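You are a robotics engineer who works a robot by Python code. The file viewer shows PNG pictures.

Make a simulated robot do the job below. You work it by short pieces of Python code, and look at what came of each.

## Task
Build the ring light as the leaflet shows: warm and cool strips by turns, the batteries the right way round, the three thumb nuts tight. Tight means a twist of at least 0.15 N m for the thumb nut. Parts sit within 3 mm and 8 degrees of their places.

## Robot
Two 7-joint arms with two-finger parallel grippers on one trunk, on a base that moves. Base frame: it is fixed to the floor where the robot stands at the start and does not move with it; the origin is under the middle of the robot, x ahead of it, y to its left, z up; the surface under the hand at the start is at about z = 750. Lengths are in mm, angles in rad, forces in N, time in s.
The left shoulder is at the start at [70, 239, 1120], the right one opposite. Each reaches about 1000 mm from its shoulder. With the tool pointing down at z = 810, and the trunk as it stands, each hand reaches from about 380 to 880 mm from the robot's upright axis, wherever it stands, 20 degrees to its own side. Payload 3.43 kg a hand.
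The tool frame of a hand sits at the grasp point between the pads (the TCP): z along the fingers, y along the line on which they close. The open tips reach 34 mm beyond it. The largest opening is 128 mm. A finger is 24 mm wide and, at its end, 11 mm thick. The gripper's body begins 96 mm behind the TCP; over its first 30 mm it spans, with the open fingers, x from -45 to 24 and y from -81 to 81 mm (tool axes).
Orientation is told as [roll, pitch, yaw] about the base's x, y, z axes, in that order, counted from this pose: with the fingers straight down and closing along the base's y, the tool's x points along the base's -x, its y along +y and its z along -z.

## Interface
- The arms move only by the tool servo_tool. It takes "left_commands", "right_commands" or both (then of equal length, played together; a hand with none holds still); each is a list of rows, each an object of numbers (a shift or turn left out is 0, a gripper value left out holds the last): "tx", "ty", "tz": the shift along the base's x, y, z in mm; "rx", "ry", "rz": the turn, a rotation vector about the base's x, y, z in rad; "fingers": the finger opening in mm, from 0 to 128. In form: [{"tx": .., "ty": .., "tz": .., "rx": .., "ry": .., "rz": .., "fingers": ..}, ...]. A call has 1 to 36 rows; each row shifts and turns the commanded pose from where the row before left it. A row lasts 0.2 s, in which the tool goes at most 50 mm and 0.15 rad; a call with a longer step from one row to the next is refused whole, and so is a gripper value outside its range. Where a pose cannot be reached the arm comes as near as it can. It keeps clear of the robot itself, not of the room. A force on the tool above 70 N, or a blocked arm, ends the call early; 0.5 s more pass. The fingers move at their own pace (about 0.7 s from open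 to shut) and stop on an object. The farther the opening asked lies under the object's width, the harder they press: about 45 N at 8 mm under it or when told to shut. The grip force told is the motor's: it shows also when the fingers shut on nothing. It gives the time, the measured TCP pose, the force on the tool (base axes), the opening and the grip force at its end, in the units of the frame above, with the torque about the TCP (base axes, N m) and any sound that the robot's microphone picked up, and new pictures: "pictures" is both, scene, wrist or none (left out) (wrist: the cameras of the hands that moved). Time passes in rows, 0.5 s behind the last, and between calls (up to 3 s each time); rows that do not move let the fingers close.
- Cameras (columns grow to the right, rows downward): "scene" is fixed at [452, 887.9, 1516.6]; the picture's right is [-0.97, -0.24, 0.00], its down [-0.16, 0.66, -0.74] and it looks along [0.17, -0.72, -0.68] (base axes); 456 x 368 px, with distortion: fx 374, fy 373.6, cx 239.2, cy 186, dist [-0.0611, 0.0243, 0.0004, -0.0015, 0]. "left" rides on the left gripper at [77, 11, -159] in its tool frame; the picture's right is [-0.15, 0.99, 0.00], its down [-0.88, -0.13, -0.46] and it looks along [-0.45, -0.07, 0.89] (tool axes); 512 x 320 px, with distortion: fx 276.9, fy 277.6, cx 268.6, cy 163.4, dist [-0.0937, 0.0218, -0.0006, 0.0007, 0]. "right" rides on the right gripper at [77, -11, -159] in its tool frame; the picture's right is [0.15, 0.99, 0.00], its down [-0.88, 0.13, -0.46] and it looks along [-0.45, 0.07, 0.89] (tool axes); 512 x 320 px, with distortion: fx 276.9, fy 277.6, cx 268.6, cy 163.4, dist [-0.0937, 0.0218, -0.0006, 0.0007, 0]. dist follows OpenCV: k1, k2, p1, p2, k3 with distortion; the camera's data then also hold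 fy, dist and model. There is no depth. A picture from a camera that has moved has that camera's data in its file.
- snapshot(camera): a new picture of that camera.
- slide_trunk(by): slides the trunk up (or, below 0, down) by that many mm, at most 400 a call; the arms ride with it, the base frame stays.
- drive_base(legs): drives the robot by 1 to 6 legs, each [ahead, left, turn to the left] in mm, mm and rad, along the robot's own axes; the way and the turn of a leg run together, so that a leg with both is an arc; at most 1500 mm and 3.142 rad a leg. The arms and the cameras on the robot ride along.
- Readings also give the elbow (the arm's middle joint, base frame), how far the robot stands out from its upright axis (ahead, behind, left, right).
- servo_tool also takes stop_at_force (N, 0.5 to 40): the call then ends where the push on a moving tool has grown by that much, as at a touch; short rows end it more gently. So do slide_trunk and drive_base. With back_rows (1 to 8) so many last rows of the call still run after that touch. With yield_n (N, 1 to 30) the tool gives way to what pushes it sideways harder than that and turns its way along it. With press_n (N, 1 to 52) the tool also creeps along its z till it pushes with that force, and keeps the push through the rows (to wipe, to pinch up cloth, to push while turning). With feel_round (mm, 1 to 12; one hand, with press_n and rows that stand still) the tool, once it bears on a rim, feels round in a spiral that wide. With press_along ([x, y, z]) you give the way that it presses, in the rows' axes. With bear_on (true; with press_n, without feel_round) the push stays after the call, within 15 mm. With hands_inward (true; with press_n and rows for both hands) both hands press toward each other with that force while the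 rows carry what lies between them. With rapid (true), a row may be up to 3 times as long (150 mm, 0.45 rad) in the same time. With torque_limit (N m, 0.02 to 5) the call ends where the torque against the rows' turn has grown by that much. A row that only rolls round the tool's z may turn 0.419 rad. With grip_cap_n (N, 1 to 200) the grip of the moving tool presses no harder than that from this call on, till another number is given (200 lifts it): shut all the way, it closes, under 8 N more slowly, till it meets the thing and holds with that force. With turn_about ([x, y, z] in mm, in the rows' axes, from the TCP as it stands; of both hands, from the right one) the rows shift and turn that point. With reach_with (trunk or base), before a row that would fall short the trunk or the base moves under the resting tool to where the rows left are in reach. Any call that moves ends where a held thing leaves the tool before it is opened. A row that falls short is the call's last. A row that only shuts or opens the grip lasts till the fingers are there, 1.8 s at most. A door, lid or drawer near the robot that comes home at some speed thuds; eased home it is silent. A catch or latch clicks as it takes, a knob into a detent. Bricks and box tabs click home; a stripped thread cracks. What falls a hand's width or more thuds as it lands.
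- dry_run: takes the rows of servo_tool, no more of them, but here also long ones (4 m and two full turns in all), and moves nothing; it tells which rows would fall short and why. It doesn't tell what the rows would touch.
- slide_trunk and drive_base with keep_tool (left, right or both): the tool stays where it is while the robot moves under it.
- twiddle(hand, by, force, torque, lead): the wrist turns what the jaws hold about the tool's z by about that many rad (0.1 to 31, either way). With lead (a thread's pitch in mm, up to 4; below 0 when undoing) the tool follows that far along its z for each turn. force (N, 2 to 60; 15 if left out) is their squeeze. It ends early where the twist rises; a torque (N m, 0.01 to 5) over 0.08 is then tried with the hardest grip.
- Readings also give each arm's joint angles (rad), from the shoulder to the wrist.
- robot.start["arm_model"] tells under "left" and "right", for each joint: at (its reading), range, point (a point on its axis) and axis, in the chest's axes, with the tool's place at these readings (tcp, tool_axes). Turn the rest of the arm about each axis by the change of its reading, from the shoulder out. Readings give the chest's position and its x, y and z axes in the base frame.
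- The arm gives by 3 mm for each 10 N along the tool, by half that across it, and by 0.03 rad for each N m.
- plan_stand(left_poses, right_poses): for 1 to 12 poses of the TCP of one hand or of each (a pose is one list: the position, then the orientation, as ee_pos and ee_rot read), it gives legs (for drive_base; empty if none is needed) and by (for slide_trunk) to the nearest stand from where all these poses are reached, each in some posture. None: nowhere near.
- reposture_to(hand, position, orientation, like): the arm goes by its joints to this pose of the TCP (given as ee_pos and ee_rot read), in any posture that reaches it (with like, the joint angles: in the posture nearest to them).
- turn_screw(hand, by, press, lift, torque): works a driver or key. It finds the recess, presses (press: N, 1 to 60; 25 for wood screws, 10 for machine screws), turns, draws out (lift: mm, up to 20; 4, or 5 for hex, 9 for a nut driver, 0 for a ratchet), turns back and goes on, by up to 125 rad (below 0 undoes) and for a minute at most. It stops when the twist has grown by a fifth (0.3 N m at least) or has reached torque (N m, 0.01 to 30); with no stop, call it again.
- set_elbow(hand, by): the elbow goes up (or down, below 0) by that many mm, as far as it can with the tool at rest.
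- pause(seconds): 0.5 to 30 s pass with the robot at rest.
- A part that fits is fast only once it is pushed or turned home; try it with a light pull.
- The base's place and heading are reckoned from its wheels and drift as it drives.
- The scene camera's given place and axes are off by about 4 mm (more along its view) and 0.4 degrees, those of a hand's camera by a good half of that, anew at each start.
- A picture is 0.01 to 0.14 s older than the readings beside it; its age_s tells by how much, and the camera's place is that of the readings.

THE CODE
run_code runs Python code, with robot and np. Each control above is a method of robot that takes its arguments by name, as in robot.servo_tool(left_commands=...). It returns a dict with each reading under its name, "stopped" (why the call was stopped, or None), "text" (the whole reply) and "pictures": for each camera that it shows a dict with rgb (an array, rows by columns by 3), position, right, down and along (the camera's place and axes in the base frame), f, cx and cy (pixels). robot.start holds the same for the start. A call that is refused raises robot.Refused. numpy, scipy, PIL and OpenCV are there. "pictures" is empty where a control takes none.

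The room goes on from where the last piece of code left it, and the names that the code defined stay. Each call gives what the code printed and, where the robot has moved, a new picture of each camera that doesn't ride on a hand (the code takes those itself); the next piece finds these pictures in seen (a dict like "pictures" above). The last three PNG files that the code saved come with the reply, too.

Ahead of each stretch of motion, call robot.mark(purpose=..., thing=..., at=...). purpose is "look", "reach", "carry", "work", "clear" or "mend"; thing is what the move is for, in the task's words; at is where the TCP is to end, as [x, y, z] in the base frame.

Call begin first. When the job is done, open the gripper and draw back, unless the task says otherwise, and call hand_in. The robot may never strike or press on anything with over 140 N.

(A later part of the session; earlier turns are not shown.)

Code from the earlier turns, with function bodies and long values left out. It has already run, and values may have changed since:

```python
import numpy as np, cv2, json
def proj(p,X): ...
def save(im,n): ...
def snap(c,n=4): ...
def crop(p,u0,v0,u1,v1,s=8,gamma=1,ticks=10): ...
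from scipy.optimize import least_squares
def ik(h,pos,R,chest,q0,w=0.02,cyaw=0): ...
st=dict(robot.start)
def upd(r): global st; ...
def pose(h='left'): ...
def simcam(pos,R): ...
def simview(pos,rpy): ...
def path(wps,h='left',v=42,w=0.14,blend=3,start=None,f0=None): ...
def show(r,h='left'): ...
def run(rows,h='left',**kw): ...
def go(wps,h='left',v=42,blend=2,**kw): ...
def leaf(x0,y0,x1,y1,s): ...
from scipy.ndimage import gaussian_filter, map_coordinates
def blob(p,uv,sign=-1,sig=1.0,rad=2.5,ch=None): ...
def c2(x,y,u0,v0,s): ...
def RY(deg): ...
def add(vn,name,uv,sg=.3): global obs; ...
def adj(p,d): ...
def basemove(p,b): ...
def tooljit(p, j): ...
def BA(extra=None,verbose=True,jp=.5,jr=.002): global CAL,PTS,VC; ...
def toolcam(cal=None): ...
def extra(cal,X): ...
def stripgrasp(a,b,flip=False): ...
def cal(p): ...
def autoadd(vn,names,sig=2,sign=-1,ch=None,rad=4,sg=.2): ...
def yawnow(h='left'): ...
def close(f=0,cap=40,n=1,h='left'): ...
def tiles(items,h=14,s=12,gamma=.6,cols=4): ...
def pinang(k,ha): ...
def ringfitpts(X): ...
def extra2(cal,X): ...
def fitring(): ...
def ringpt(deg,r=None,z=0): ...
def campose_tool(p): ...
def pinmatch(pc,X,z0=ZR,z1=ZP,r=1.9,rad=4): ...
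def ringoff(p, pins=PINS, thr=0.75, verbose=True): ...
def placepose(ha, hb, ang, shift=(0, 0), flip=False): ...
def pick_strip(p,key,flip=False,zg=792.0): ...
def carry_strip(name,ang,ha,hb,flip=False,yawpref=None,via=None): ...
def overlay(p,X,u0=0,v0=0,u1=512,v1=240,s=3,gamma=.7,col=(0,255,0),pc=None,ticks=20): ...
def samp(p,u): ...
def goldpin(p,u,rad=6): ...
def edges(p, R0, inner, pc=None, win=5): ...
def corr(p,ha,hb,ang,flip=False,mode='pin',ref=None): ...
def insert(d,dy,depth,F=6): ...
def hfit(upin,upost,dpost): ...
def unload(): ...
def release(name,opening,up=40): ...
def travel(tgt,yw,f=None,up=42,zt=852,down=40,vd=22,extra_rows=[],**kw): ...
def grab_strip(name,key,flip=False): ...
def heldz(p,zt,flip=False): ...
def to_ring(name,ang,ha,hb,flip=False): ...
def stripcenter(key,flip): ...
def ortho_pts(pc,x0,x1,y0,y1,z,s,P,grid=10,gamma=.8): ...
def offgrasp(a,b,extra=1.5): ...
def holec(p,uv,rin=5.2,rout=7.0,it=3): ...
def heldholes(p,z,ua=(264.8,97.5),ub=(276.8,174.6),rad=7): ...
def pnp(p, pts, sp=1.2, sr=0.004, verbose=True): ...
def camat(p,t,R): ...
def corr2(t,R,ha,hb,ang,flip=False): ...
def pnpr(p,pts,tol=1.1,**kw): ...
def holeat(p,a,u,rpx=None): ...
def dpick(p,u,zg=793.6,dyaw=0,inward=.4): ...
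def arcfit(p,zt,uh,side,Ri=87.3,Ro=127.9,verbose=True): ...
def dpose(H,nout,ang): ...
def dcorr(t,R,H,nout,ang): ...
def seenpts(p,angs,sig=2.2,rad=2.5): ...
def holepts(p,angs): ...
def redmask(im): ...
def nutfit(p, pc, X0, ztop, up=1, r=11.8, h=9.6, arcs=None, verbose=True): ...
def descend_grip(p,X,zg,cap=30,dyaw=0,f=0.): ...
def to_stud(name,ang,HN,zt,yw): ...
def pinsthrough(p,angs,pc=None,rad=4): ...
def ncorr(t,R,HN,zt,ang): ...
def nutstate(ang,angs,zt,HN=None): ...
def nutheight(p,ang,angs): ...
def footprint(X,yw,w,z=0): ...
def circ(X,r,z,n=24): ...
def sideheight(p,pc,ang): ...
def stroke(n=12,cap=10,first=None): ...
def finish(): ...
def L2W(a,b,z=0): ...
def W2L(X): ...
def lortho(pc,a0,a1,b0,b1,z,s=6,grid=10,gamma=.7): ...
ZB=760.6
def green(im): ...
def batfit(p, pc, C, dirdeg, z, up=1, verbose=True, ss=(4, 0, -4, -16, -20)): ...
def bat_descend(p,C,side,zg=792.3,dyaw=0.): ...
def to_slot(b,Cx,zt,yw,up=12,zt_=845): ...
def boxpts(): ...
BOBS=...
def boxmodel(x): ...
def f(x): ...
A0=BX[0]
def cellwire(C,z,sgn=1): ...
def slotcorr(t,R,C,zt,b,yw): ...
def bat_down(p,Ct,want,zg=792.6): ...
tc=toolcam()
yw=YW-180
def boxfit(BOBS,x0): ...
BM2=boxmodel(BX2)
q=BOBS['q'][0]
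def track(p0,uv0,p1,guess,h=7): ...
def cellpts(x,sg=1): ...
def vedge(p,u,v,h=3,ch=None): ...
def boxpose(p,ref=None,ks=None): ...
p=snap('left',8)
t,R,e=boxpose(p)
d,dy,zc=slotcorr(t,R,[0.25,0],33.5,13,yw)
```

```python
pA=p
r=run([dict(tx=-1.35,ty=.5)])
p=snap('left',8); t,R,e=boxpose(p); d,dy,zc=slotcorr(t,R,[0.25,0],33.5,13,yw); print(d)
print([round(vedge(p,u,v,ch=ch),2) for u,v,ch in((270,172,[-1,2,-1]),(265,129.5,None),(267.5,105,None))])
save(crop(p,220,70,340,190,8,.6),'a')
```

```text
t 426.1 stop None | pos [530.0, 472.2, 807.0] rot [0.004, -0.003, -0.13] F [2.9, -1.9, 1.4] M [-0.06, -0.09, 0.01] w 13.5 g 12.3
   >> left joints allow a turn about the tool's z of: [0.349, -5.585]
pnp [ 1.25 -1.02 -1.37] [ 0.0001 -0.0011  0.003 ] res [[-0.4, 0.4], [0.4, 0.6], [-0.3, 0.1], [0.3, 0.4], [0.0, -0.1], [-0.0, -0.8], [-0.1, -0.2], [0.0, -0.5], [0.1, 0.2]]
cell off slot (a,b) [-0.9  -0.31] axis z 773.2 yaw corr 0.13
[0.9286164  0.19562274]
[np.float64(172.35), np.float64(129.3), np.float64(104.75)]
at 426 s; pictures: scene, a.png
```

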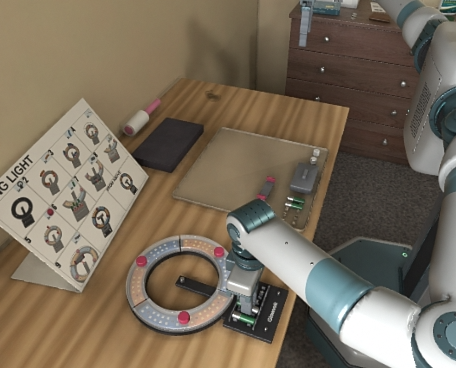

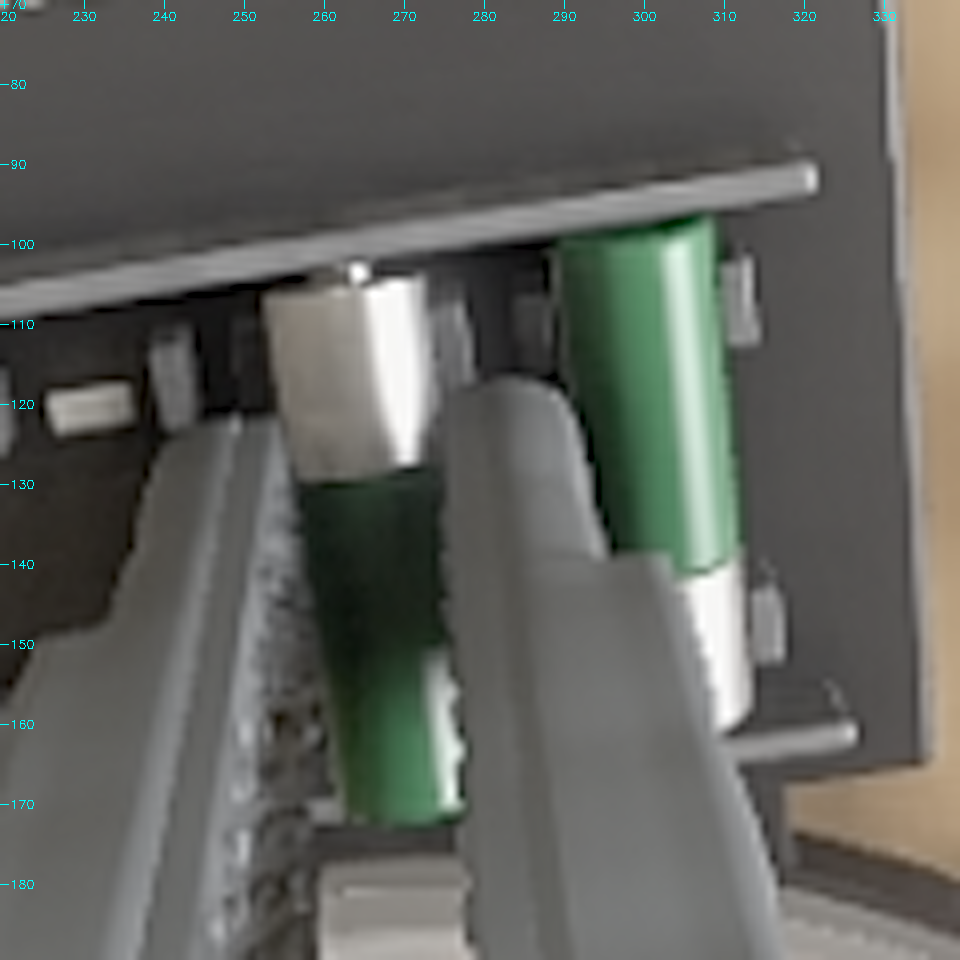

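```python
r=run([dict(tz=-1.5,ty=-.3)]+[dict(tz=-1.5)]*4,stop_at_force=12)
p=snap('left',8); t,R,e=boxpose(p); d,dy,zc=slotcorr(t,R,[0.25,0],33.5,13,yw); print(d)
print([round(vedge(p,u,v,ch=ch),2) for u,v,ch in((270,172,[-1,2,-1]),(265,130,None),(267.5,106,None))])
save(crop(p,220,70,340,190,8,.6),'a')
```

```text
t 427.4 stop None | pos [529.6, 472.1, 802.5] rot [0.004, -0.005, -0.13] F [4.7, 0.2, 9.3] M [-0.05, -0.02, -0.01] w 13.6 g 12.3
   >> left joints allow a turn about the tool's z of: [0.349, -5.585]
pnp [ 1.45 -0.02 -0.33] [ 0.0005 -0.001   0.0023] res [[-0.3, 0.5], [0.3, 0.6], [-0.2, 0.1], [0.4, 0.5], [0.1, -0.1], [-0.1, -0.8], [-0.1, -0.2], [-0.0, -0.4], [0.1, 0.1]]
cell off slot (a,b) [-0.67 -0.06] axis z 769.5 yaw corr 0.11
[ 0.6716799  -0.02346726]
[np.float64(173.05), np.float64(131.45), np.float64(107.3)]
at 427 s; pictures: scene, a.png
```

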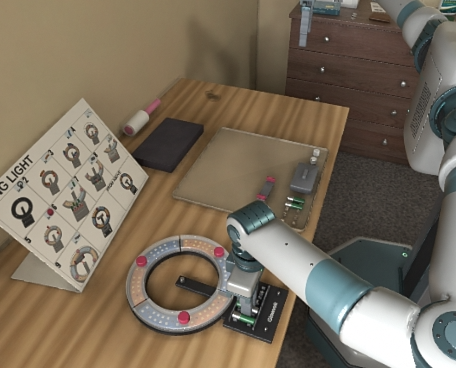

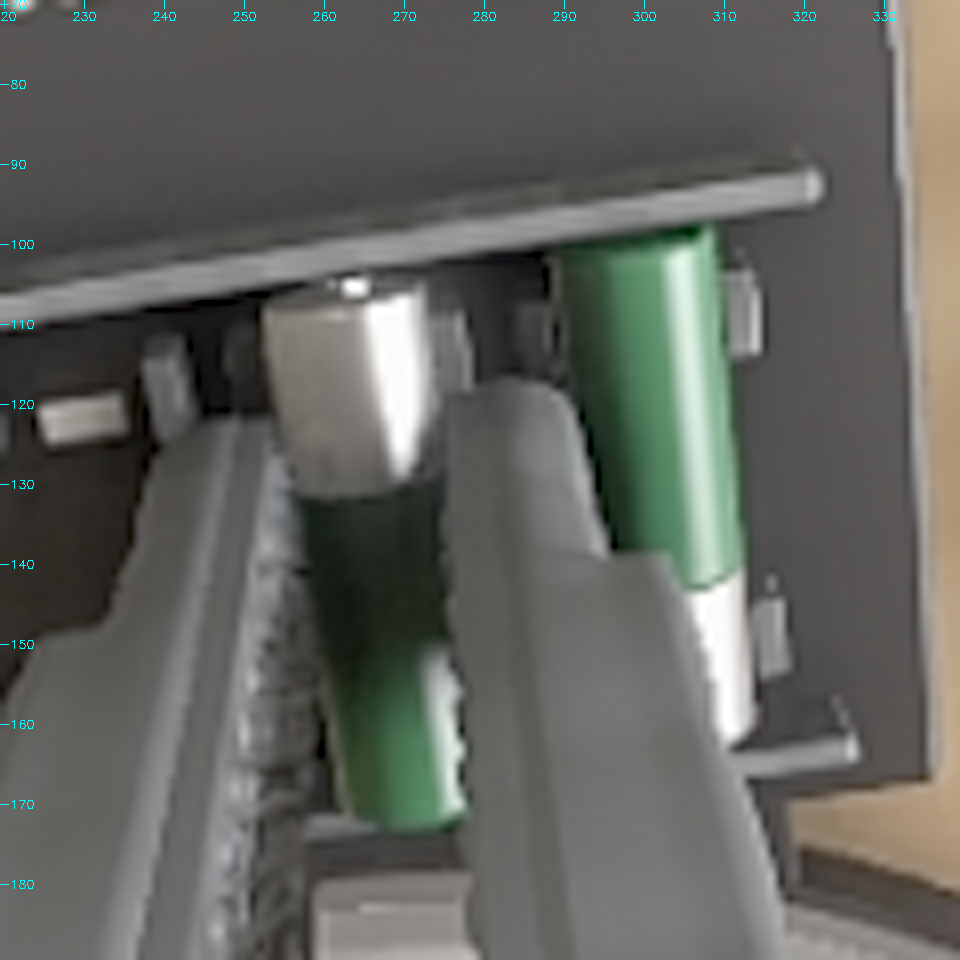

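```python
def cellw(x):
    cx,cz,ph=x; e=np.array([np.cos(ph),0,np.sin(ph)]); up=np.array([np.sin(ph),0,-np.cos(ph)]); c=np.array([cx,0,cz]); P=[]
    for s in(-24.9,6.4,23.7):
        for a in np.linspace(0,2*np.pi,24,endpoint=False): P.append(c+s*e+7.1*(np.cos(a)*up+np.sin(a)*np.array([0,1,0])))
    return np.array(P+[c+24.9*e])
base=np.array([170.2,131.3,107.3])-proj(tc,cellpts([.25,33.8,0]))[:3,1]
for m in ([171.35,130.45,106.3],[172.35,129.3,104.75],[173.05,131.45,107.3]):
    for cx in (0,.25,.75,1.25):
        s_=least_squares(lambda y:proj(tc,cellpts([cx,*y]))[:3,1]+base-m,[33,.1]); print(m,cx,s_.x.round(3),s_.fun.round(2))
pcx=camat(p,t,R)
wall=[L2W(A0+sg*o,b,772.3) for sg in(1,-1) for o in(25.8,28.6) for b in np.arange(-10,56,2)]
save(np.hstack([crop(p,245,95,335,190,6,.5),overlay(p,wall,245,95,335,190,6,.5,pc=pcx)]),'a')
s=snap('scene',12); save(crop(s,220,285,280,340,16,.7),'b')
```

```text
[171.35, 130.45, 106.3] 0 [33.43   0.093] [-0.06  0.22 -0.18]
[171.35, 130.45, 106.3] 0.25 [32.923  0.084] [-0.07  0.24 -0.19]
[171.35, 130.45, 106.3] 0.75 [31.903  0.068] [-0.08  0.28 -0.22]
[171.35, 130.45, 106.3] 1.25 [30.874  0.052] [-0.09  0.32 -0.25]
[172.35, 129.3, 104.75] 0 [32.349  0.238] [-0.04  0.22 -0.21]
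[172.35, 129.3, 104.75] 0.25 [31.915  0.224] [-0.05  0.25 -0.24]
[172.35, 129.3, 104.75] 0.75 [31.018  0.198] [-0.07  0.32 -0.29]
[172.35, 129.3, 104.75] 1.25 [30.091  0.174] [-0.09  0.38 -0.34]
[173.05, 131.45, 107.3] 0 [30.939  0.1  ] [-0.1   0.38 -0.31]
[173.05, 131.45, 107.3] 0.25 [30.441  0.092] [-0.11  0.4  -0.32]
[173.05, 131.45, 107.3] 0.75 [29.436  0.075] [-0.12  0.44 -0.35]
[173.05, 131.45, 107.3] 1.25 [28.422  0.059] [-0.14  0.48 -0.38]
at 427 s; pictures: a.png, b.png
```

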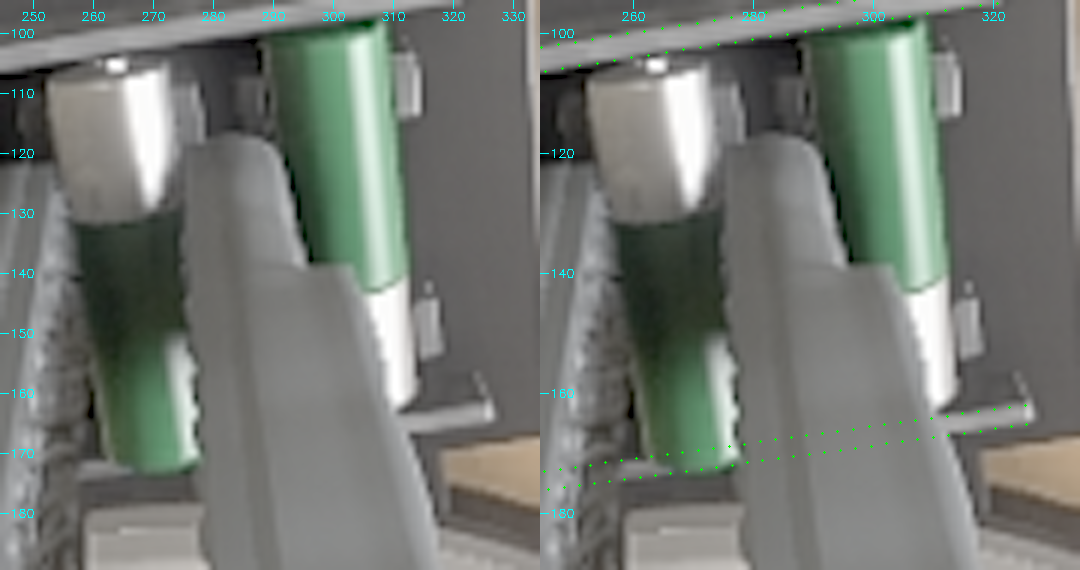

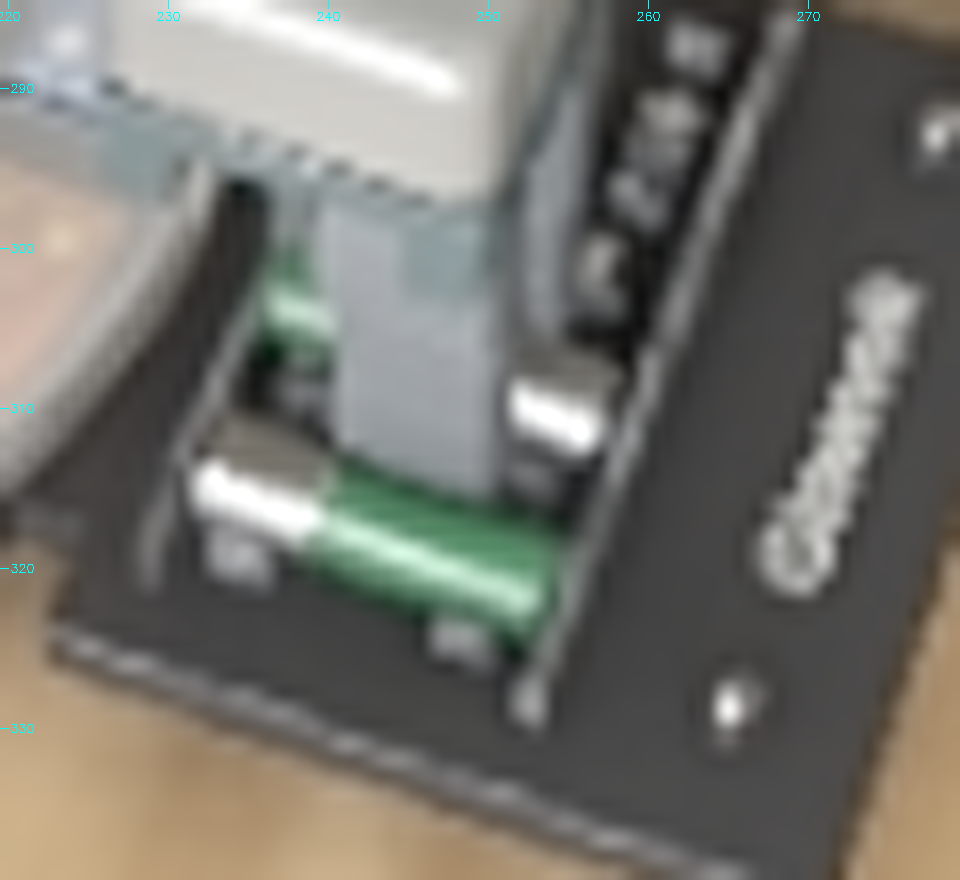

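```python
robot.mark(purpose='clear',thing='battery 2',at=list(pose()[0]+[0,0,40]))
r=run([dict(tz=2.,tx=.7,ty=-.6,fingers=17.2),dict()])
p=snap('left',8); t,R,e=boxpose(p); d,dy,zc=slotcorr(t,R,[0.25,0],33.5,13,yw)
pcx=camat(p,t,R)
def cellworld(b,sg,a=0,z=769.1):
    return np.array([L2W(A0+a+sg*s,b+7.1*np.cos(k),z+7.1*np.sin(k)) for s in(-24.9,6.4,23.7) for k in np.linspace(0,np.pi,13)])
save(np.hstack([crop(p,245,95,335,190,6,.5),overlay(p,np.r_[cellworld(13,-1),cellworld(39,1)],245,95,335,190,6,.5,pc=pcx,col=(255,0,0))]),'a')
```

```text
t 427.8 stop None | pos [529.2, 471.6, 802.4] rot [0.0, 0.001, -0.131] F [1.7, -2.2, 5.6] M [-0.02, -0.07, -0.03] w 17.3 g 0.0
   >> left joints allow a turn about the tool's z of: [0.349, -5.585]
pnp [ 0.77 -2.05 -1.98] [ 0.0005 -0.0005  0.0017] res [[-0.5, 0.5], [0.5, 0.5], [-0.4, 0.1], [0.3, 0.4], [0.2, -0.1], [-0.0, -0.8], [-0.1, -0.2], [0.0, -0.4], [-0.1, 0.0]]
cell off slot (a,b) [-1.23 -0.87] axis z 769.5 yaw corr 0.11
at 428 s; pictures: scene, a.png
```

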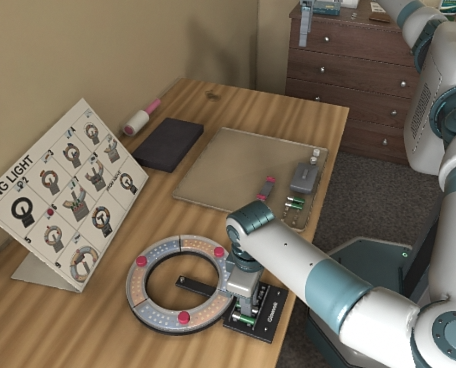

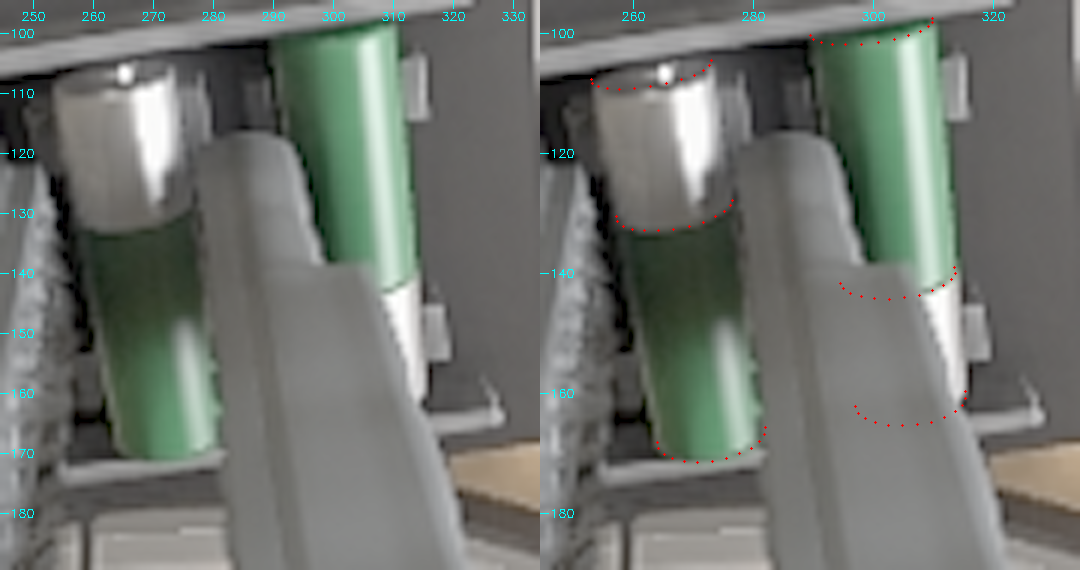

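```python
B3=np.array([476.6,125.4])
robot.mark(purpose='reach',thing='battery 3',at=[*B3,794.5])
r=travel([*B3,811],-5.8,f=18.4,up=22,zt=845,down=18,vd=14)
p=snap('left',8); pc=cal(p)
tp,TR=campose_tool(p); zt=(tp[2]+pose()[0][2])/2-ZB; print(zt)
Ct,tht=batfit(p,tc,[0,0],180,zt,up=-1)
save(overlay(p,cellwire(Ct,zt,-1),180,60,340,180,6,pc=tc),'a')
```

```text
t 431.3 stop None | pos [477.5, 124.9, 809.8] rot [0.004, 0.001, -0.103] F [-0.8, 0.2, -0.5] M [-0.04, -0.03, -0.02] w 17.2 g 0.0
   >> left joints allow a turn about the tool's z of: [1.571, -4.538]
49.62197916800517
cell [-0.11 -0.77] dir 182.35 rows [[-4.0, 0.2, 14.1], [-16.0, -0.5, 14.3], [-20.0, -0.6, 13.6]]
at 431 s; pictures: scene, a.png
```

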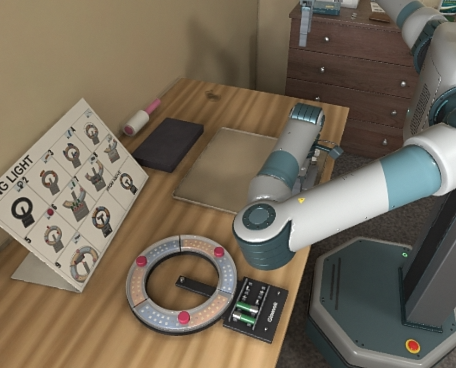

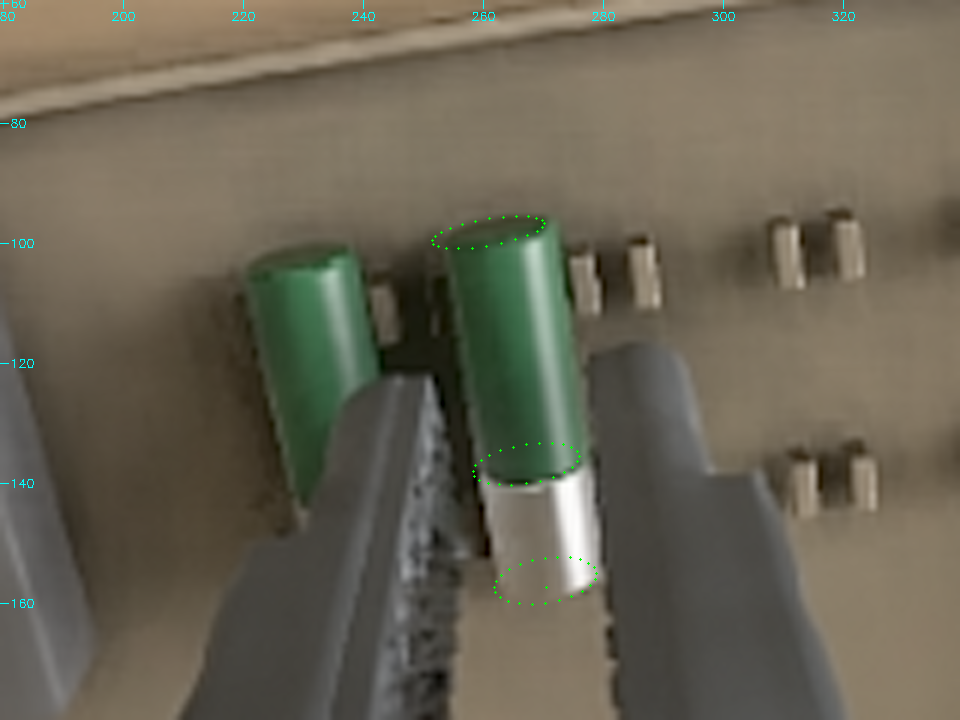

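```python
def prof(p,pc,C,z,ss,ch=None,rng=12):
    tt=np.arange(-rng,rng+.01,.5)
    for s in ss:
        v=samp(p,proj(pc,np.c_[np.full(len(tt),s),C[1]+tt,np.full(len(tt),z)])[None])[0]
        print(s,' '.join('%d'%a for a in (v@np.array(ch or [1/3]*3))))
print(' '.join('%g'%a for a in np.arange(-12,12.1,.5)))
prof(p,tc,[0,0],zt,[22,18,5,0],ch=[-1,1,0])
prof(p,tc,[0,0],zt,[-10,-18])
Ct=np.array([-.1,.8]); save(overlay(p,cellwire(Ct,zt,-1),220,80,300,170,11,pc=tc),'a')
```

```text
-12 -11.5 -11 -10.5 -10 -9.5 -9 -8.5 -8 -7.5 -7 -6.5 -6 -5.5 -5 -4.5 -4 -3.5 -3 -2.5 -2 -1.5 -1 -0.5 0 0.5 1 1.5 2 2.5 3 3.5 4 4.5 5 5.5 6 6.5 7 7.5 8 8.5 9 9.5 10 10.5 11 11.5 12
22 -2 -2 -2 -2 -2 -2 -2 -2 -2 -1 0 4 8 12 15 17 18 19 21 23 26 29 32 34 37 39 40 41 42 41 38 34 31 31 32 35 38 39 34 26 14 5 0 -5 -6 -6 -6 -6 -7
18 0 0 0 0 0 0 0 0 1 2 4 7 10 13 15 17 18 20 21 23 26 30 33 36 38 40 41 42 41 38 35 31 29 28 30 34 37 38 34 26 15 5 -2 -7 -9 -10 -9 -8 -6
5 1 1 1 1 1 1 1 2 3 5 7 9 11 13 14 15 15 16 16 17 19 20 22 25 27 29 31 32 31 29 27 25 23 23 25 28 30 29 24 16 7 2 0 -1 -1 -1 -1 -2 -2
0 2 1 0 0 0 0 0 0 0 1 3 6 8 10 11 12 13 13 13 14 15 17 18 20 23 25 26 27 27 25 23 22 21 21 23 25 26 25 19 12 4 1 -1 -1 -1 -1 -1 -1 -1
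-10 38 29 19 9 13 17 18 14 9 41 75 103 110 107 101 96 92 91 90 93 100 99 102 106 108 102 98 98 117 153 187 217 232 236 238 212 185 152 134 113 60 36 38 38 38 38 38 38 37
-18 67 70 68 52 37 26 18 11 9 22 75 96 103 93 88 88 86 82 79 76 74 73 73 75 77 80 85 94 125 166 211 233 245 246 230 200 173 149 135 90 33 36 38 37 37 37 36 36 36
at 431 s; pictures: a.png
```

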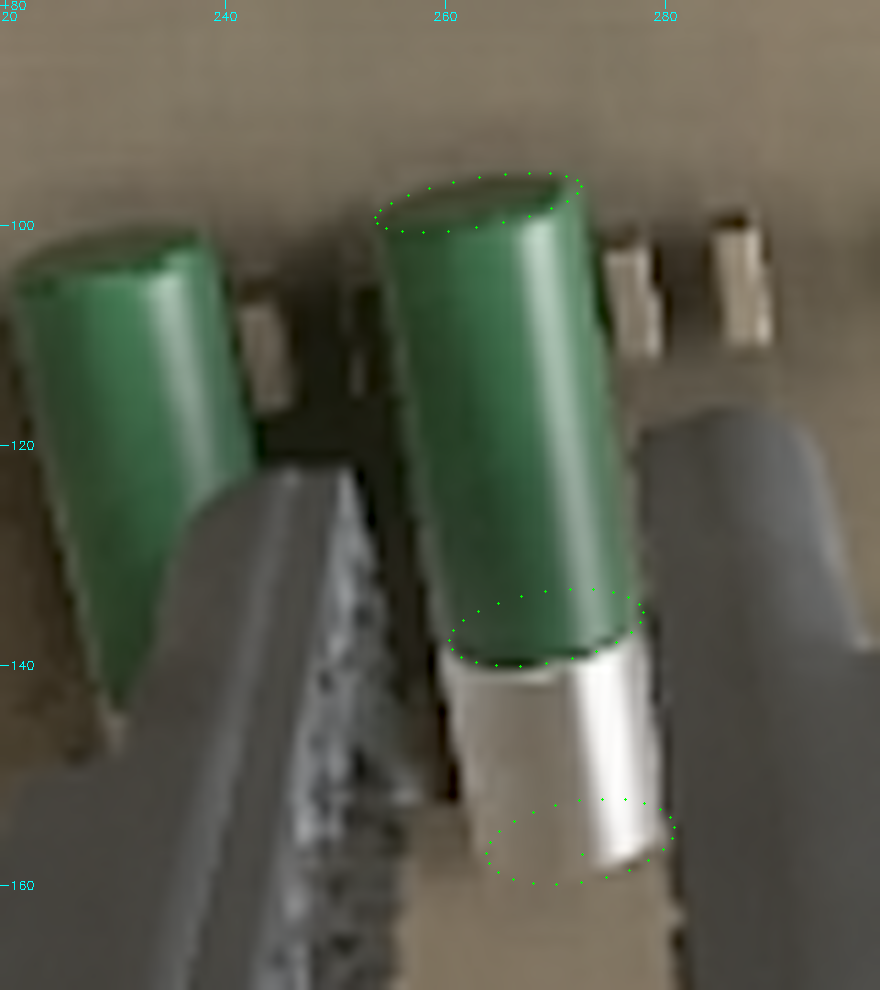

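```python
p,zt=bat_down(p,[-.2,.4],[0,-.8],zg=793.)
prof(p,tc,[0,0],zt,[22,18,5,0],ch=[-1,1,0])
prof(p,tc,[0,0],zt,[-10,-18])
save(overlay(p,cellwire([0,-.8],zt,-1),220,85,300,180,10,pc=tc),'a')
```

```text
pick [0.32 1.17] -17.2
t 433.2 stop stopped in row 5 (left hand): the force on the tool changed by as much as was asked; the commanded pose now lies on the row's line, as far along as the tool got | pos [478.0, 127.1, 795.5] rot [0.004, 0.001, -0.102] F [0.3, -1.2, 0.2] M [-0.03, -0.01, 0.04] w 17.2 g 0.0
   >> left joints allow a turn about the tool's z of: [1.571, -4.538]
   >> stopped in row 5 (left hand): the force on the tool changed by as much as was asked; the commanded pose now lies on the row's line, as far along as the tool got
axis in tool z 34.8
22 -2 -2 -3 -3 -3 -2 0 3 6 9 12 14 15 16 18 21 24 28 32 35 38 40 42 42 42 39 35 31 27 25 25 27 30 31 29 22 13 4 0 -2 -4 -4 -5 -5 -5 -5 -5 -6 -6
18 0 0 0 0 0 1 3 5 7 9 11 12 14 15 16 19 22 26 30 34 37 40 41 41 40 38 34 29 25 24 24 26 28 29 27 20 11 1 -4 -7 -9 -8 -7 -6 -4 -4 -3 -3 -4
5 3 3 3 3 3 3 4 6 7 7 8 8 9 10 11 12 13 14 16 17 17 18 19 19 19 19 19 19 19 19 19 18 18 16 13 9 4 0 -2 -3 -4 -3 -2 -1 -1 0 0 0 0
0 4 3 3 3 3 3 4 6 7 8 8 8 8 8 8 9 9 9 9 9 9 9 10 10 10 10 10 10 10 11 11 11 11 10 8 5 1 -1 -3 -4 -4 -3 -2 -2 -1 -1 -1 -1 -1
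-10 37 40 39 37 33 36 44 61 69 68 63 60 59 52 51 58 62 64 64 63 63 64 67 70 73 80 88 99 109 117 115 108 101 100 111 120 52 28 36 36 37 38 37 36 36 36 36 36 36
-18 59 62 53 30 31 42 62 77 85 79 76 75 73 69 64 70 74 72 71 72 74 78 82 88 104 130 172 207 238 244 238 214 179 149 131 100 69 60 57 56 47 40 35 35 35 35 35 35 34
at 433 s; pictures: scene, a.png
```

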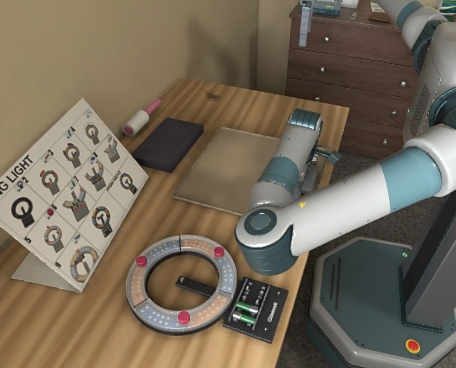

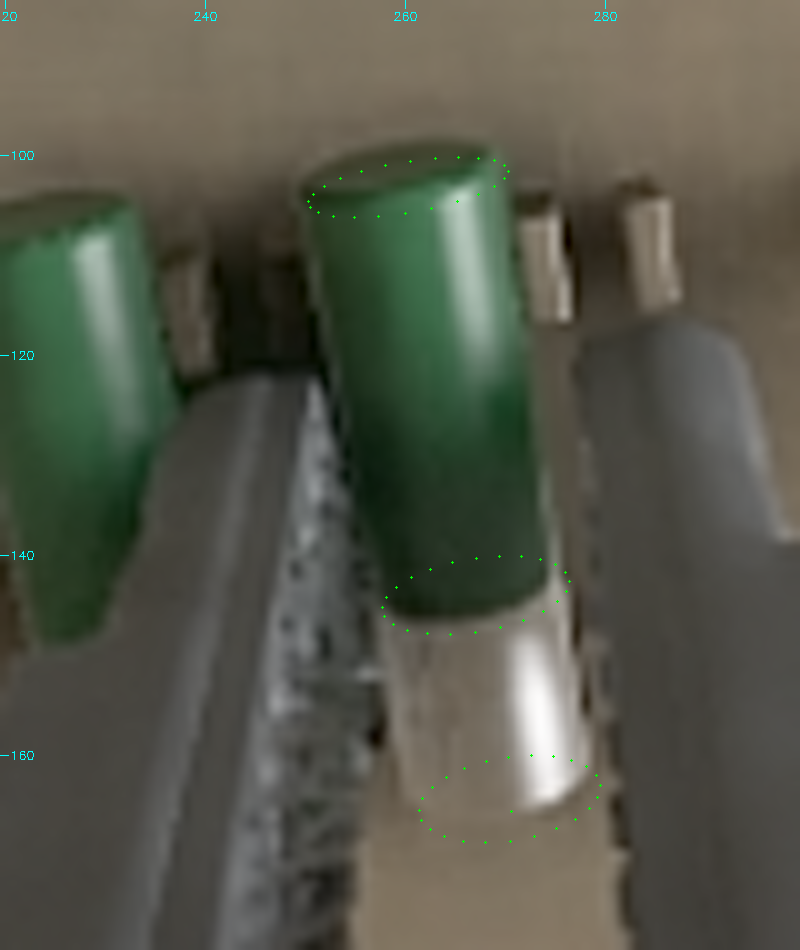

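```python
r=run([dict(tz=-1.8,tx=-.5,ty=-.3),dict(fingers=0.,ty=-.8)],grip_cap_n=15)
p=snap('left',6); zt=(campose_tool(p)[0][2]+pose()[0][2])/2-ZB; print(zt)
if 12.8<st['left_grip_width']<14.5:
    robot.mark(purpose='carry',thing='battery 3',at=list(L2W(A0,-13,802.5)))
    r=run([dict(tz=5.),dict(tz=9.),dict(tz=13.)])
p2=snap('left',6)
save(np.hstack([overlay(q_,cellwire([0,0],33.8,-1),235,85,295,180,9,pc=tc) for q_ in(p,p2)]),'a')
```

```text
t 434.1 stop None | pos [477.8, 126.1, 796.1] rot [0.005, -0.005, -0.099] F [1.6, -1.1, 3.1] M [-0.02, -0.04, -0.02] w 13.5 g 12.1
   >> left joints allow a turn about the tool's z of: [1.571, -4.538]
35.413964291992556
t 435.1 stop None | pos [477.3, 125.4, 823.2] rot [0.005, -0.005, -0.101] F [-0.6, -0.4, 0.4] M [0.04, 0.0, 0.0] w 13.5 g 12.3
   >> left joints allow a turn about the tool's z of: [1.571, -4.538]
at 435 s; pictures: scene, a.png
```

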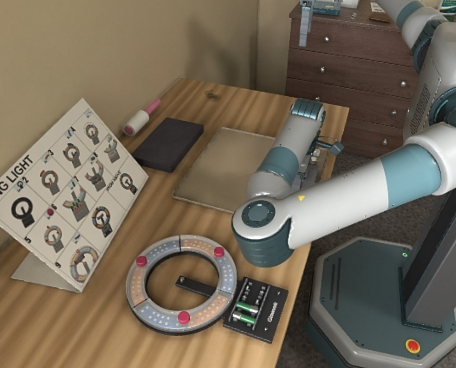

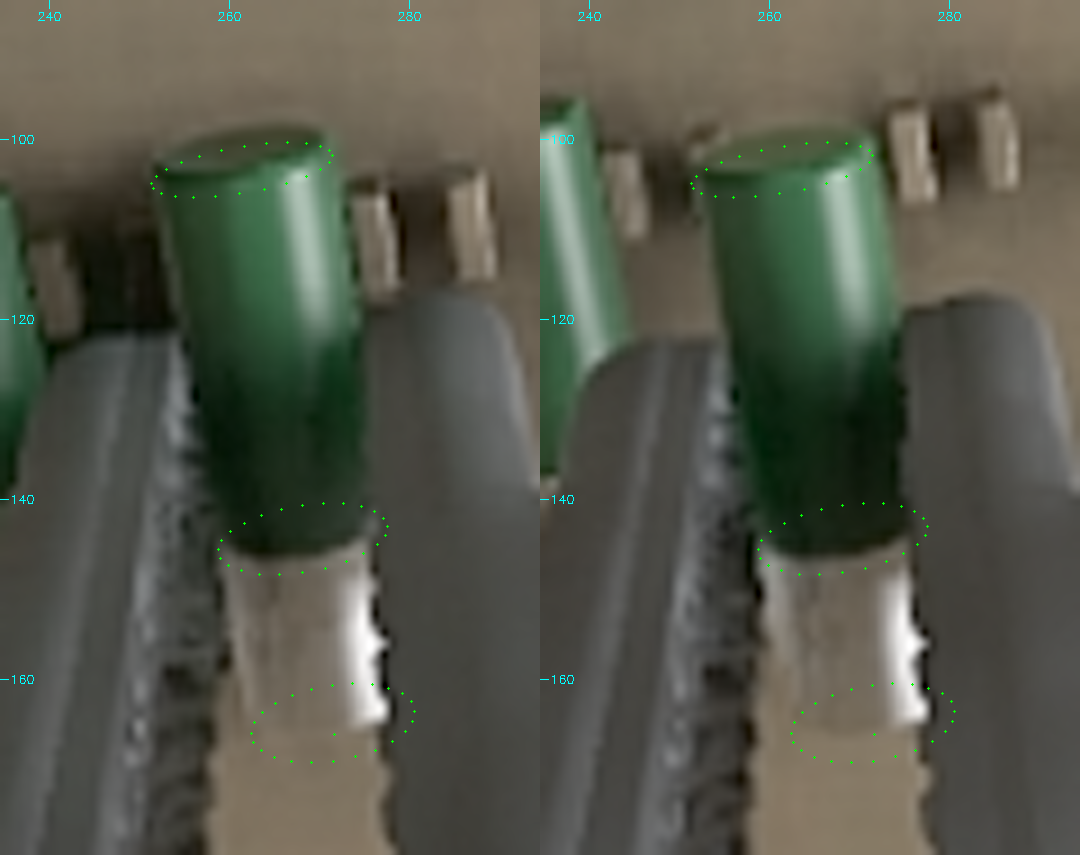

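```python
pH=p2
r=to_slot(-13,1.2+.8,35.3,yw)
p=snap('left',8); pc=cal(p)
t,R,e=boxpose(p,ks=['WfL','WfR','WnL','WnR','P4','M4','SL','SR'])
d,dy,zc=slotcorr(t,R,[1.2,0],34.8,-13,yw); print(d)
for q_ in(pH,p): print([round(vedge(q_,u,v,ch=ch),2) for u,v,ch in((262,103.5,[-1,2,-1]),(267,146,None),(275,165.5,None))])
save(overlay(p,list(BM2.values()),170,40,430,240,4,pc=camat(p,t,R)),'a')
```

```text
t 437.7 stop None | pos [533.0, 445.4, 812.8] rot [-0.001, 0.008, -0.121] F [-0.1, 0.3, 1.1] M [0.04, -0.08, 0.01] w 13.5 g 12.3
   >> left joints allow a turn about the tool's z of: [0.349, -5.411]
pnp [ 0.29 -0.85 -0.41] [-0.0001  0.0002  0.0029] res [[0.0, 0.3], [-0.4, 0.2], [0.3, 0.5], [-0.1, -0.6], [0.2, -0.5], [-0.0, 0.2]]
cell off slot (a,b) [3.48 0.52] axis z 779.1 yaw corr -0.38
[-3.52054466 -0.08680128]
[np.float64(103.15), np.float64(146.55), np.float64(164.6)]
[np.float64(103.15), np.float64(146.55), np.float64(165.2)]
at 438 s; pictures: scene, a.png
```

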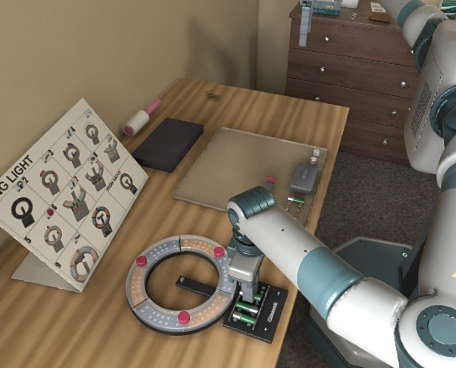

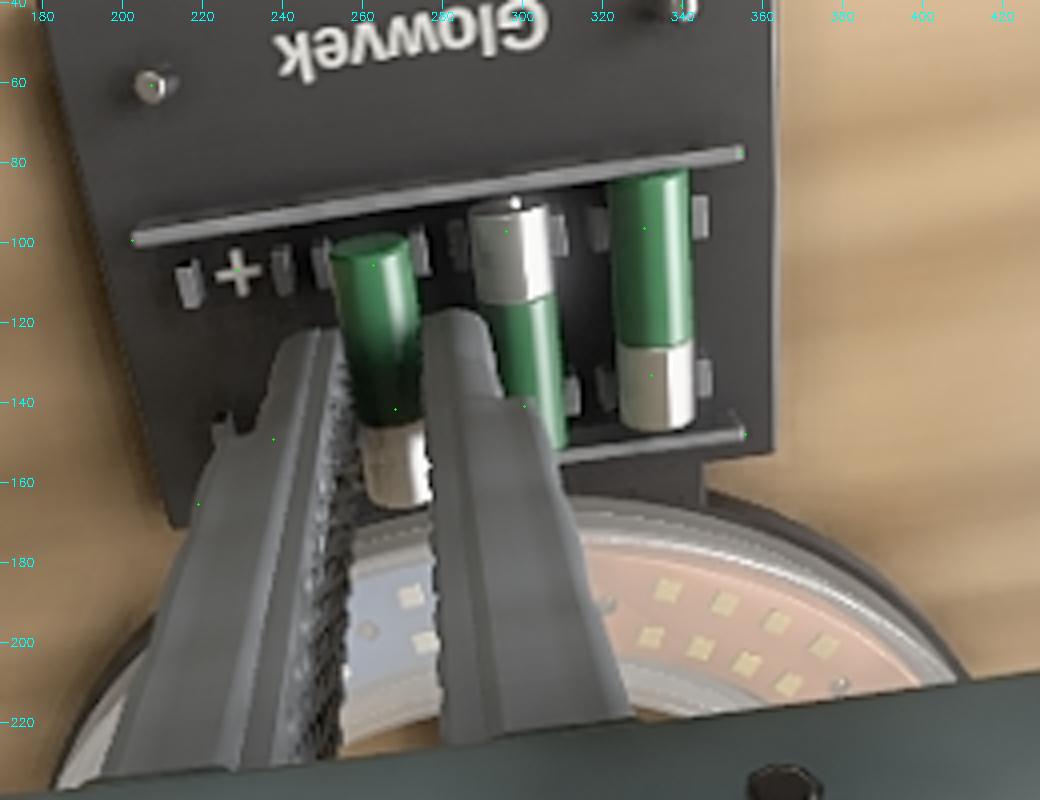

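```python
r=run([dict(tx=-2.,tz=.8,ty=-.2,rz=-.005),dict(tx=-1.6,ty=-.1)])
p=snap('left',8); pc=cal(p)
t,R,e=boxpose(p,ks=['WfL','WfR','WnL','WnR','P4','M4','SL','SR'])
d,dy,zc=slotcorr(t,R,[1.2,0],34.8,-13,yw); print(d)
print([round(vedge(p,u,v,ch=ch),2) for u,v,ch in((262,103.5,[-1,2,-1]),(267,146,None),(275,165.5,None))])
save(overlay(p,np.r_[cellworld(13,-1),cellworld(39,1),cellworld(-13,1,0,zc)],230,70,370,180,7,pc=camat(p,t,R),col=(255,0,0)),'a')
```

```text
t 439.1 stop None | pos [529.2, 444.3, 815.8] rot [0.0, 0.008, -0.129] F [-0.5, -0.6, -1.0] M [-0.02, 0.0, -0.04] w 13.5 g 12.5
   >> left joints allow a turn about the tool's z of: [0.349, -5.411]
pnp [ 0.83  0.03 -0.69] [0.0001 0.0002 0.0025] res [[-0.2, 0.3], [-0.1, 0.0], [0.3, 0.6], [-0.0, -0.7], [-0.0, -0.5], [0.1, 0.3]]
cell off slot (a,b) [-0.62 -1.68] axis z 780.4 yaw corr 0.07
[0.81855165 1.59109501]
[np.float64(103.15), np.float64(146.55), np.float64(165.15)]
at 439 s; pictures: scene, a.png
```

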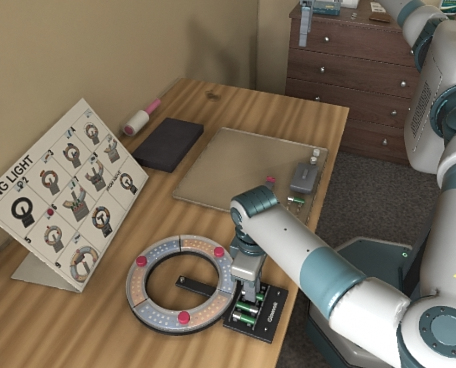

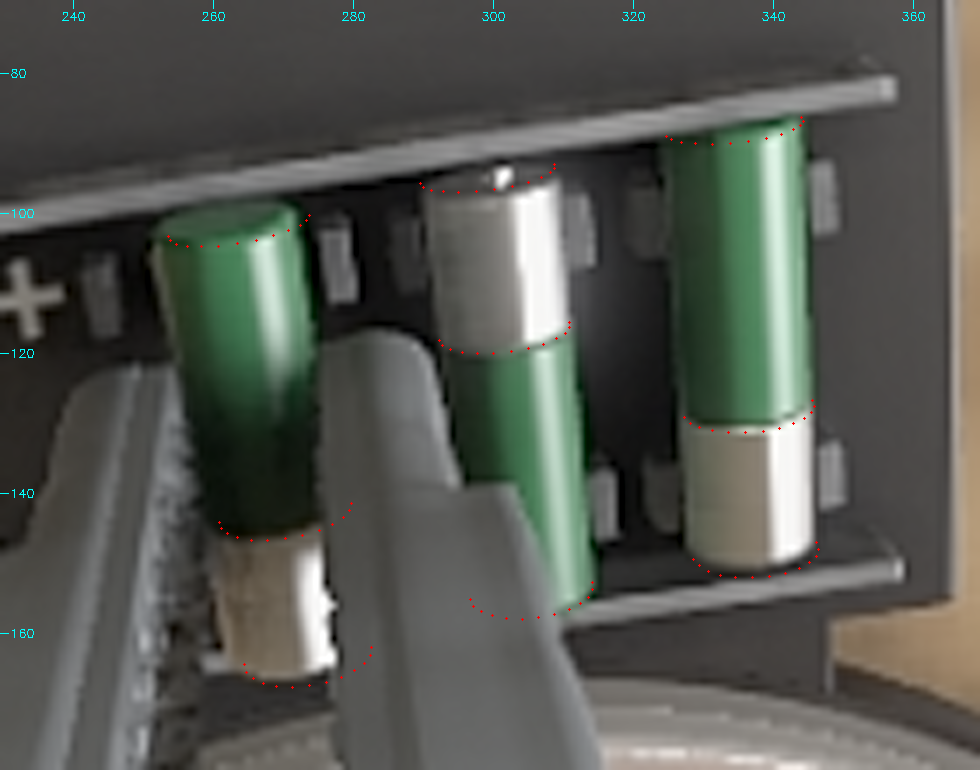

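```python
r=insert(np.array([.35,1.4]),0,780.4-769.1+3.5,6)
p=snap('left',8); pc=cal(p)
t,R,e=boxpose(p,ks=['WfL','WfR','WnL','WnR','P4','M4','SL','SR'])
d,dy,zc=slotcorr(t,R,[1.2,0],34.8,-13,yw); print(d)
print([round(vedge(p,u,v,ch=ch),2) for u,v,ch in((262,103.5,[-1,2,-1]),(267,146,None),(275,165.5,None))])
save(overlay(p,np.r_[cellworld(13,-1),cellworld(39,1),cellworld(-13,1)],230,70,370,180,7,pc=camat(p,t,R),col=(255,0,0)),'a')
```

```text
t 441.0 stop stopped in row 7 (left hand): the force on the tool changed by as much as was asked; the commanded pose now lies on the row's line, as far along as the tool got | pos [529.4, 445.8, 808.2] rot [0.0, 0.008, -0.129] F [0.6, 0.0, 0.1] M [0.01, -0.02, 0.05] w 13.5 g 12.0
   >> left joints allow a turn about the tool's z of: [0.349, -5.411]
   >> stopped in row 7 (left hand): the force on the tool changed by as much as was asked; the commanded pose now lies on the row's line, as far along as the tool got
pnp [ 1.72 -0.31 -0.16] [ 0.0002 -0.0001  0.0038] res [[-0.0, 0.2], [-0.2, 0.1], [0.3, 0.5], [-0.1, -0.7], [0.0, -0.5], [0.0, 0.4]]
cell off slot (a,b) [-0.59 -0.55] axis z 772.4 yaw corr 0.04
[0.65796185 0.47615226]
[np.float64(100.5), np.float64(148.0), np.float64(163.65)]
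at 441 s; pictures: scene, a.png
```

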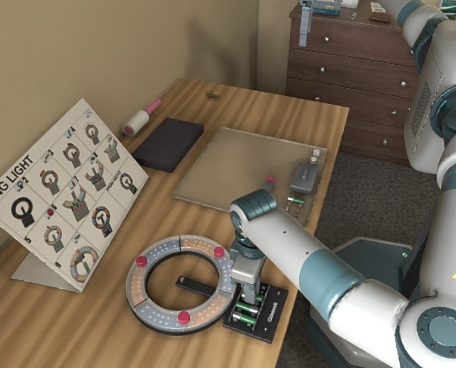

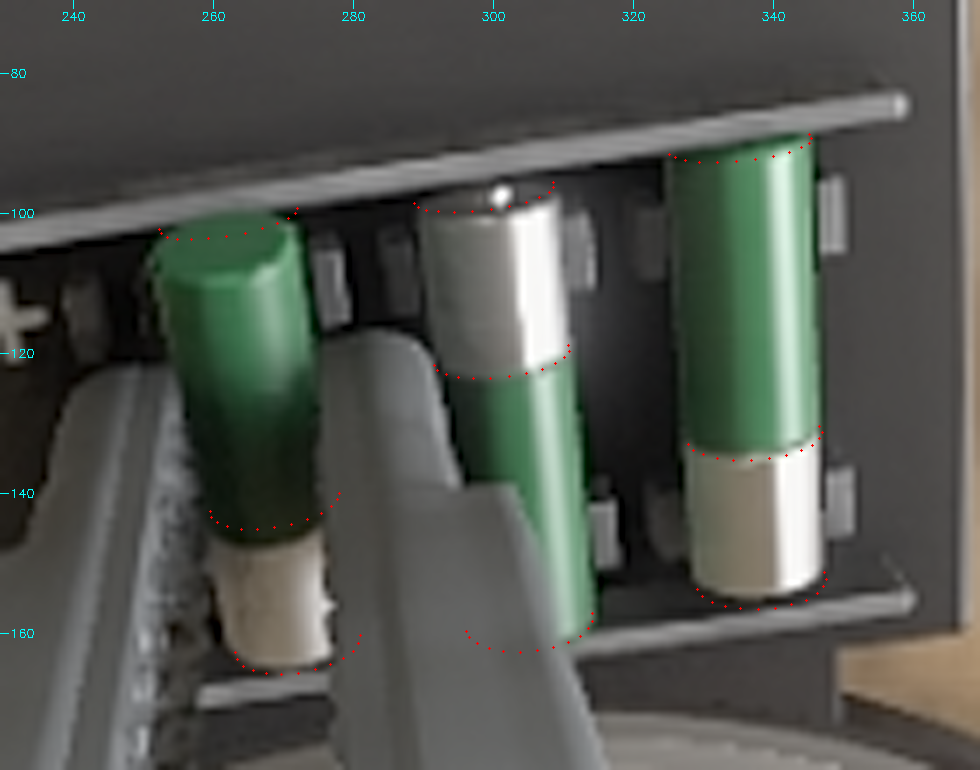

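```python
r=run([dict(tx=1.5,ty=.1)])
p=snap('left',8); pc=cal(p)
t,R,e=boxpose(p,ks=['WfL','WfR','WnL','WnR','P4','M4','SL','SR'])
d,dy,zc=slotcorr(t,R,[1.2,0],34.8,-13,yw); print(d)
print([round(vedge(p,u,v,ch=ch),2) for u,v,ch in((262,109.5,None),(267,148,None),(275,164,None))])
save(overlay(p,np.r_[cellworld(13,-1),cellworld(39,1),cellworld(-13,1)],230,70,370,180,7,pc=camat(p,t,R),col=(255,0,0)),'a')
```

```text
t 441.5 stop None | pos [529.9, 445.8, 808.1] rot [0.0, 0.008, -0.129] F [-0.8, 0.1, 0.6] M [0.01, 0.02, -0.01] w 13.5 g 11.8
   >> left joints allow a turn about the tool's z of: [0.349, -5.411]
pnp [ 1.78 -0.28 -0.14] [ 0.0002 -0.0004  0.0037] res [[-0.1, 0.3], [-0.1, 0.0], [0.3, 0.6], [-0.1, -0.7], [-0.0, -0.4], [0.0, 0.3]]
cell off slot (a,b) [-0.17 -0.53] axis z 772.3 yaw corr 0.06
[0.23541158 0.50773253]
[np.float64(108.55), np.float64(147.95), np.float64(163.55)]
at 442 s; pictures: scene, a.png
```

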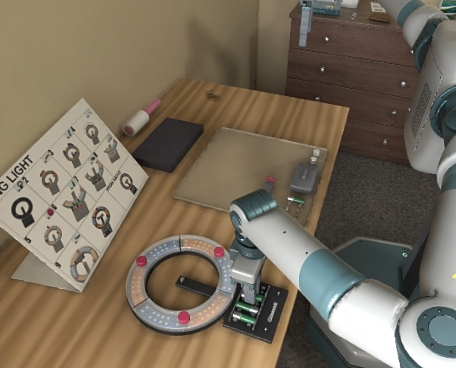

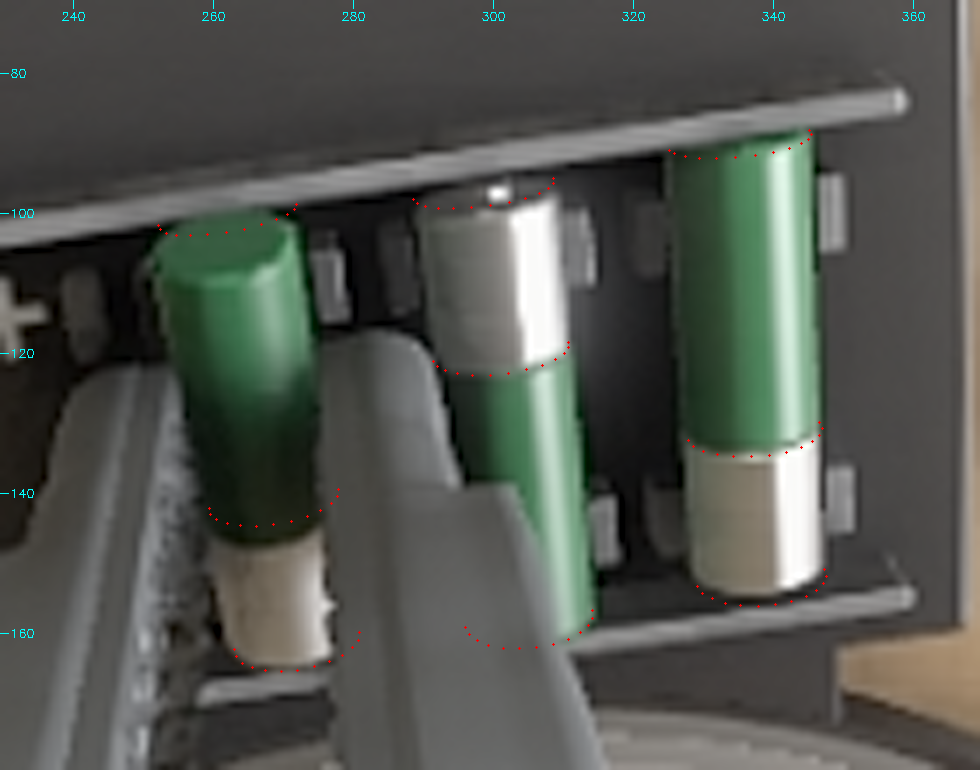

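```python
r=run([dict(tx=1.3,ty=.1),dict(),dict(tz=-1.5)]+[dict(tz=-1.5)]*4,stop_at_force=12)
p=snap('left',8); pc=cal(p)
t,R,e=boxpose(p,ks=['WfL','WfR','WnL','WnR','P4','M4','SL','SR'])
d,dy,zc=slotcorr(t,R,[1.2,0],34.8,-13,yw); print(d)
save(overlay(p,np.r_[cellworld(13,-1),cellworld(39,1),cellworld(-13,1)],230,70,370,180,7,pc=camat(p,t,R),col=(255,0,0)),'a')
```

```text
t 443.3 stop None | pos [530.7, 445.6, 802.6] rot [0.0, 0.007, -0.129] F [-4.1, 0.5, 7.5] M [0.01, 0.02, 0.01] w 13.5 g 12.8
   >> left joints allow a turn about the tool's z of: [0.349, -5.411]
pnp [ 1.43 -1.28 -1.14] [-0.     -0.0003  0.0031] res [[-0.2, 0.4], [-0.1, 0.0], [0.4, 0.6], [0.0, -0.7], [-0.1, -0.5], [0.0, 0.3]]
cell off slot (a,b) [ 1.09 -0.28] axis z 768.1 yaw corr 0.07
[-1.04819122  0.40861337]
at 443 s; pictures: scene, a.png
```

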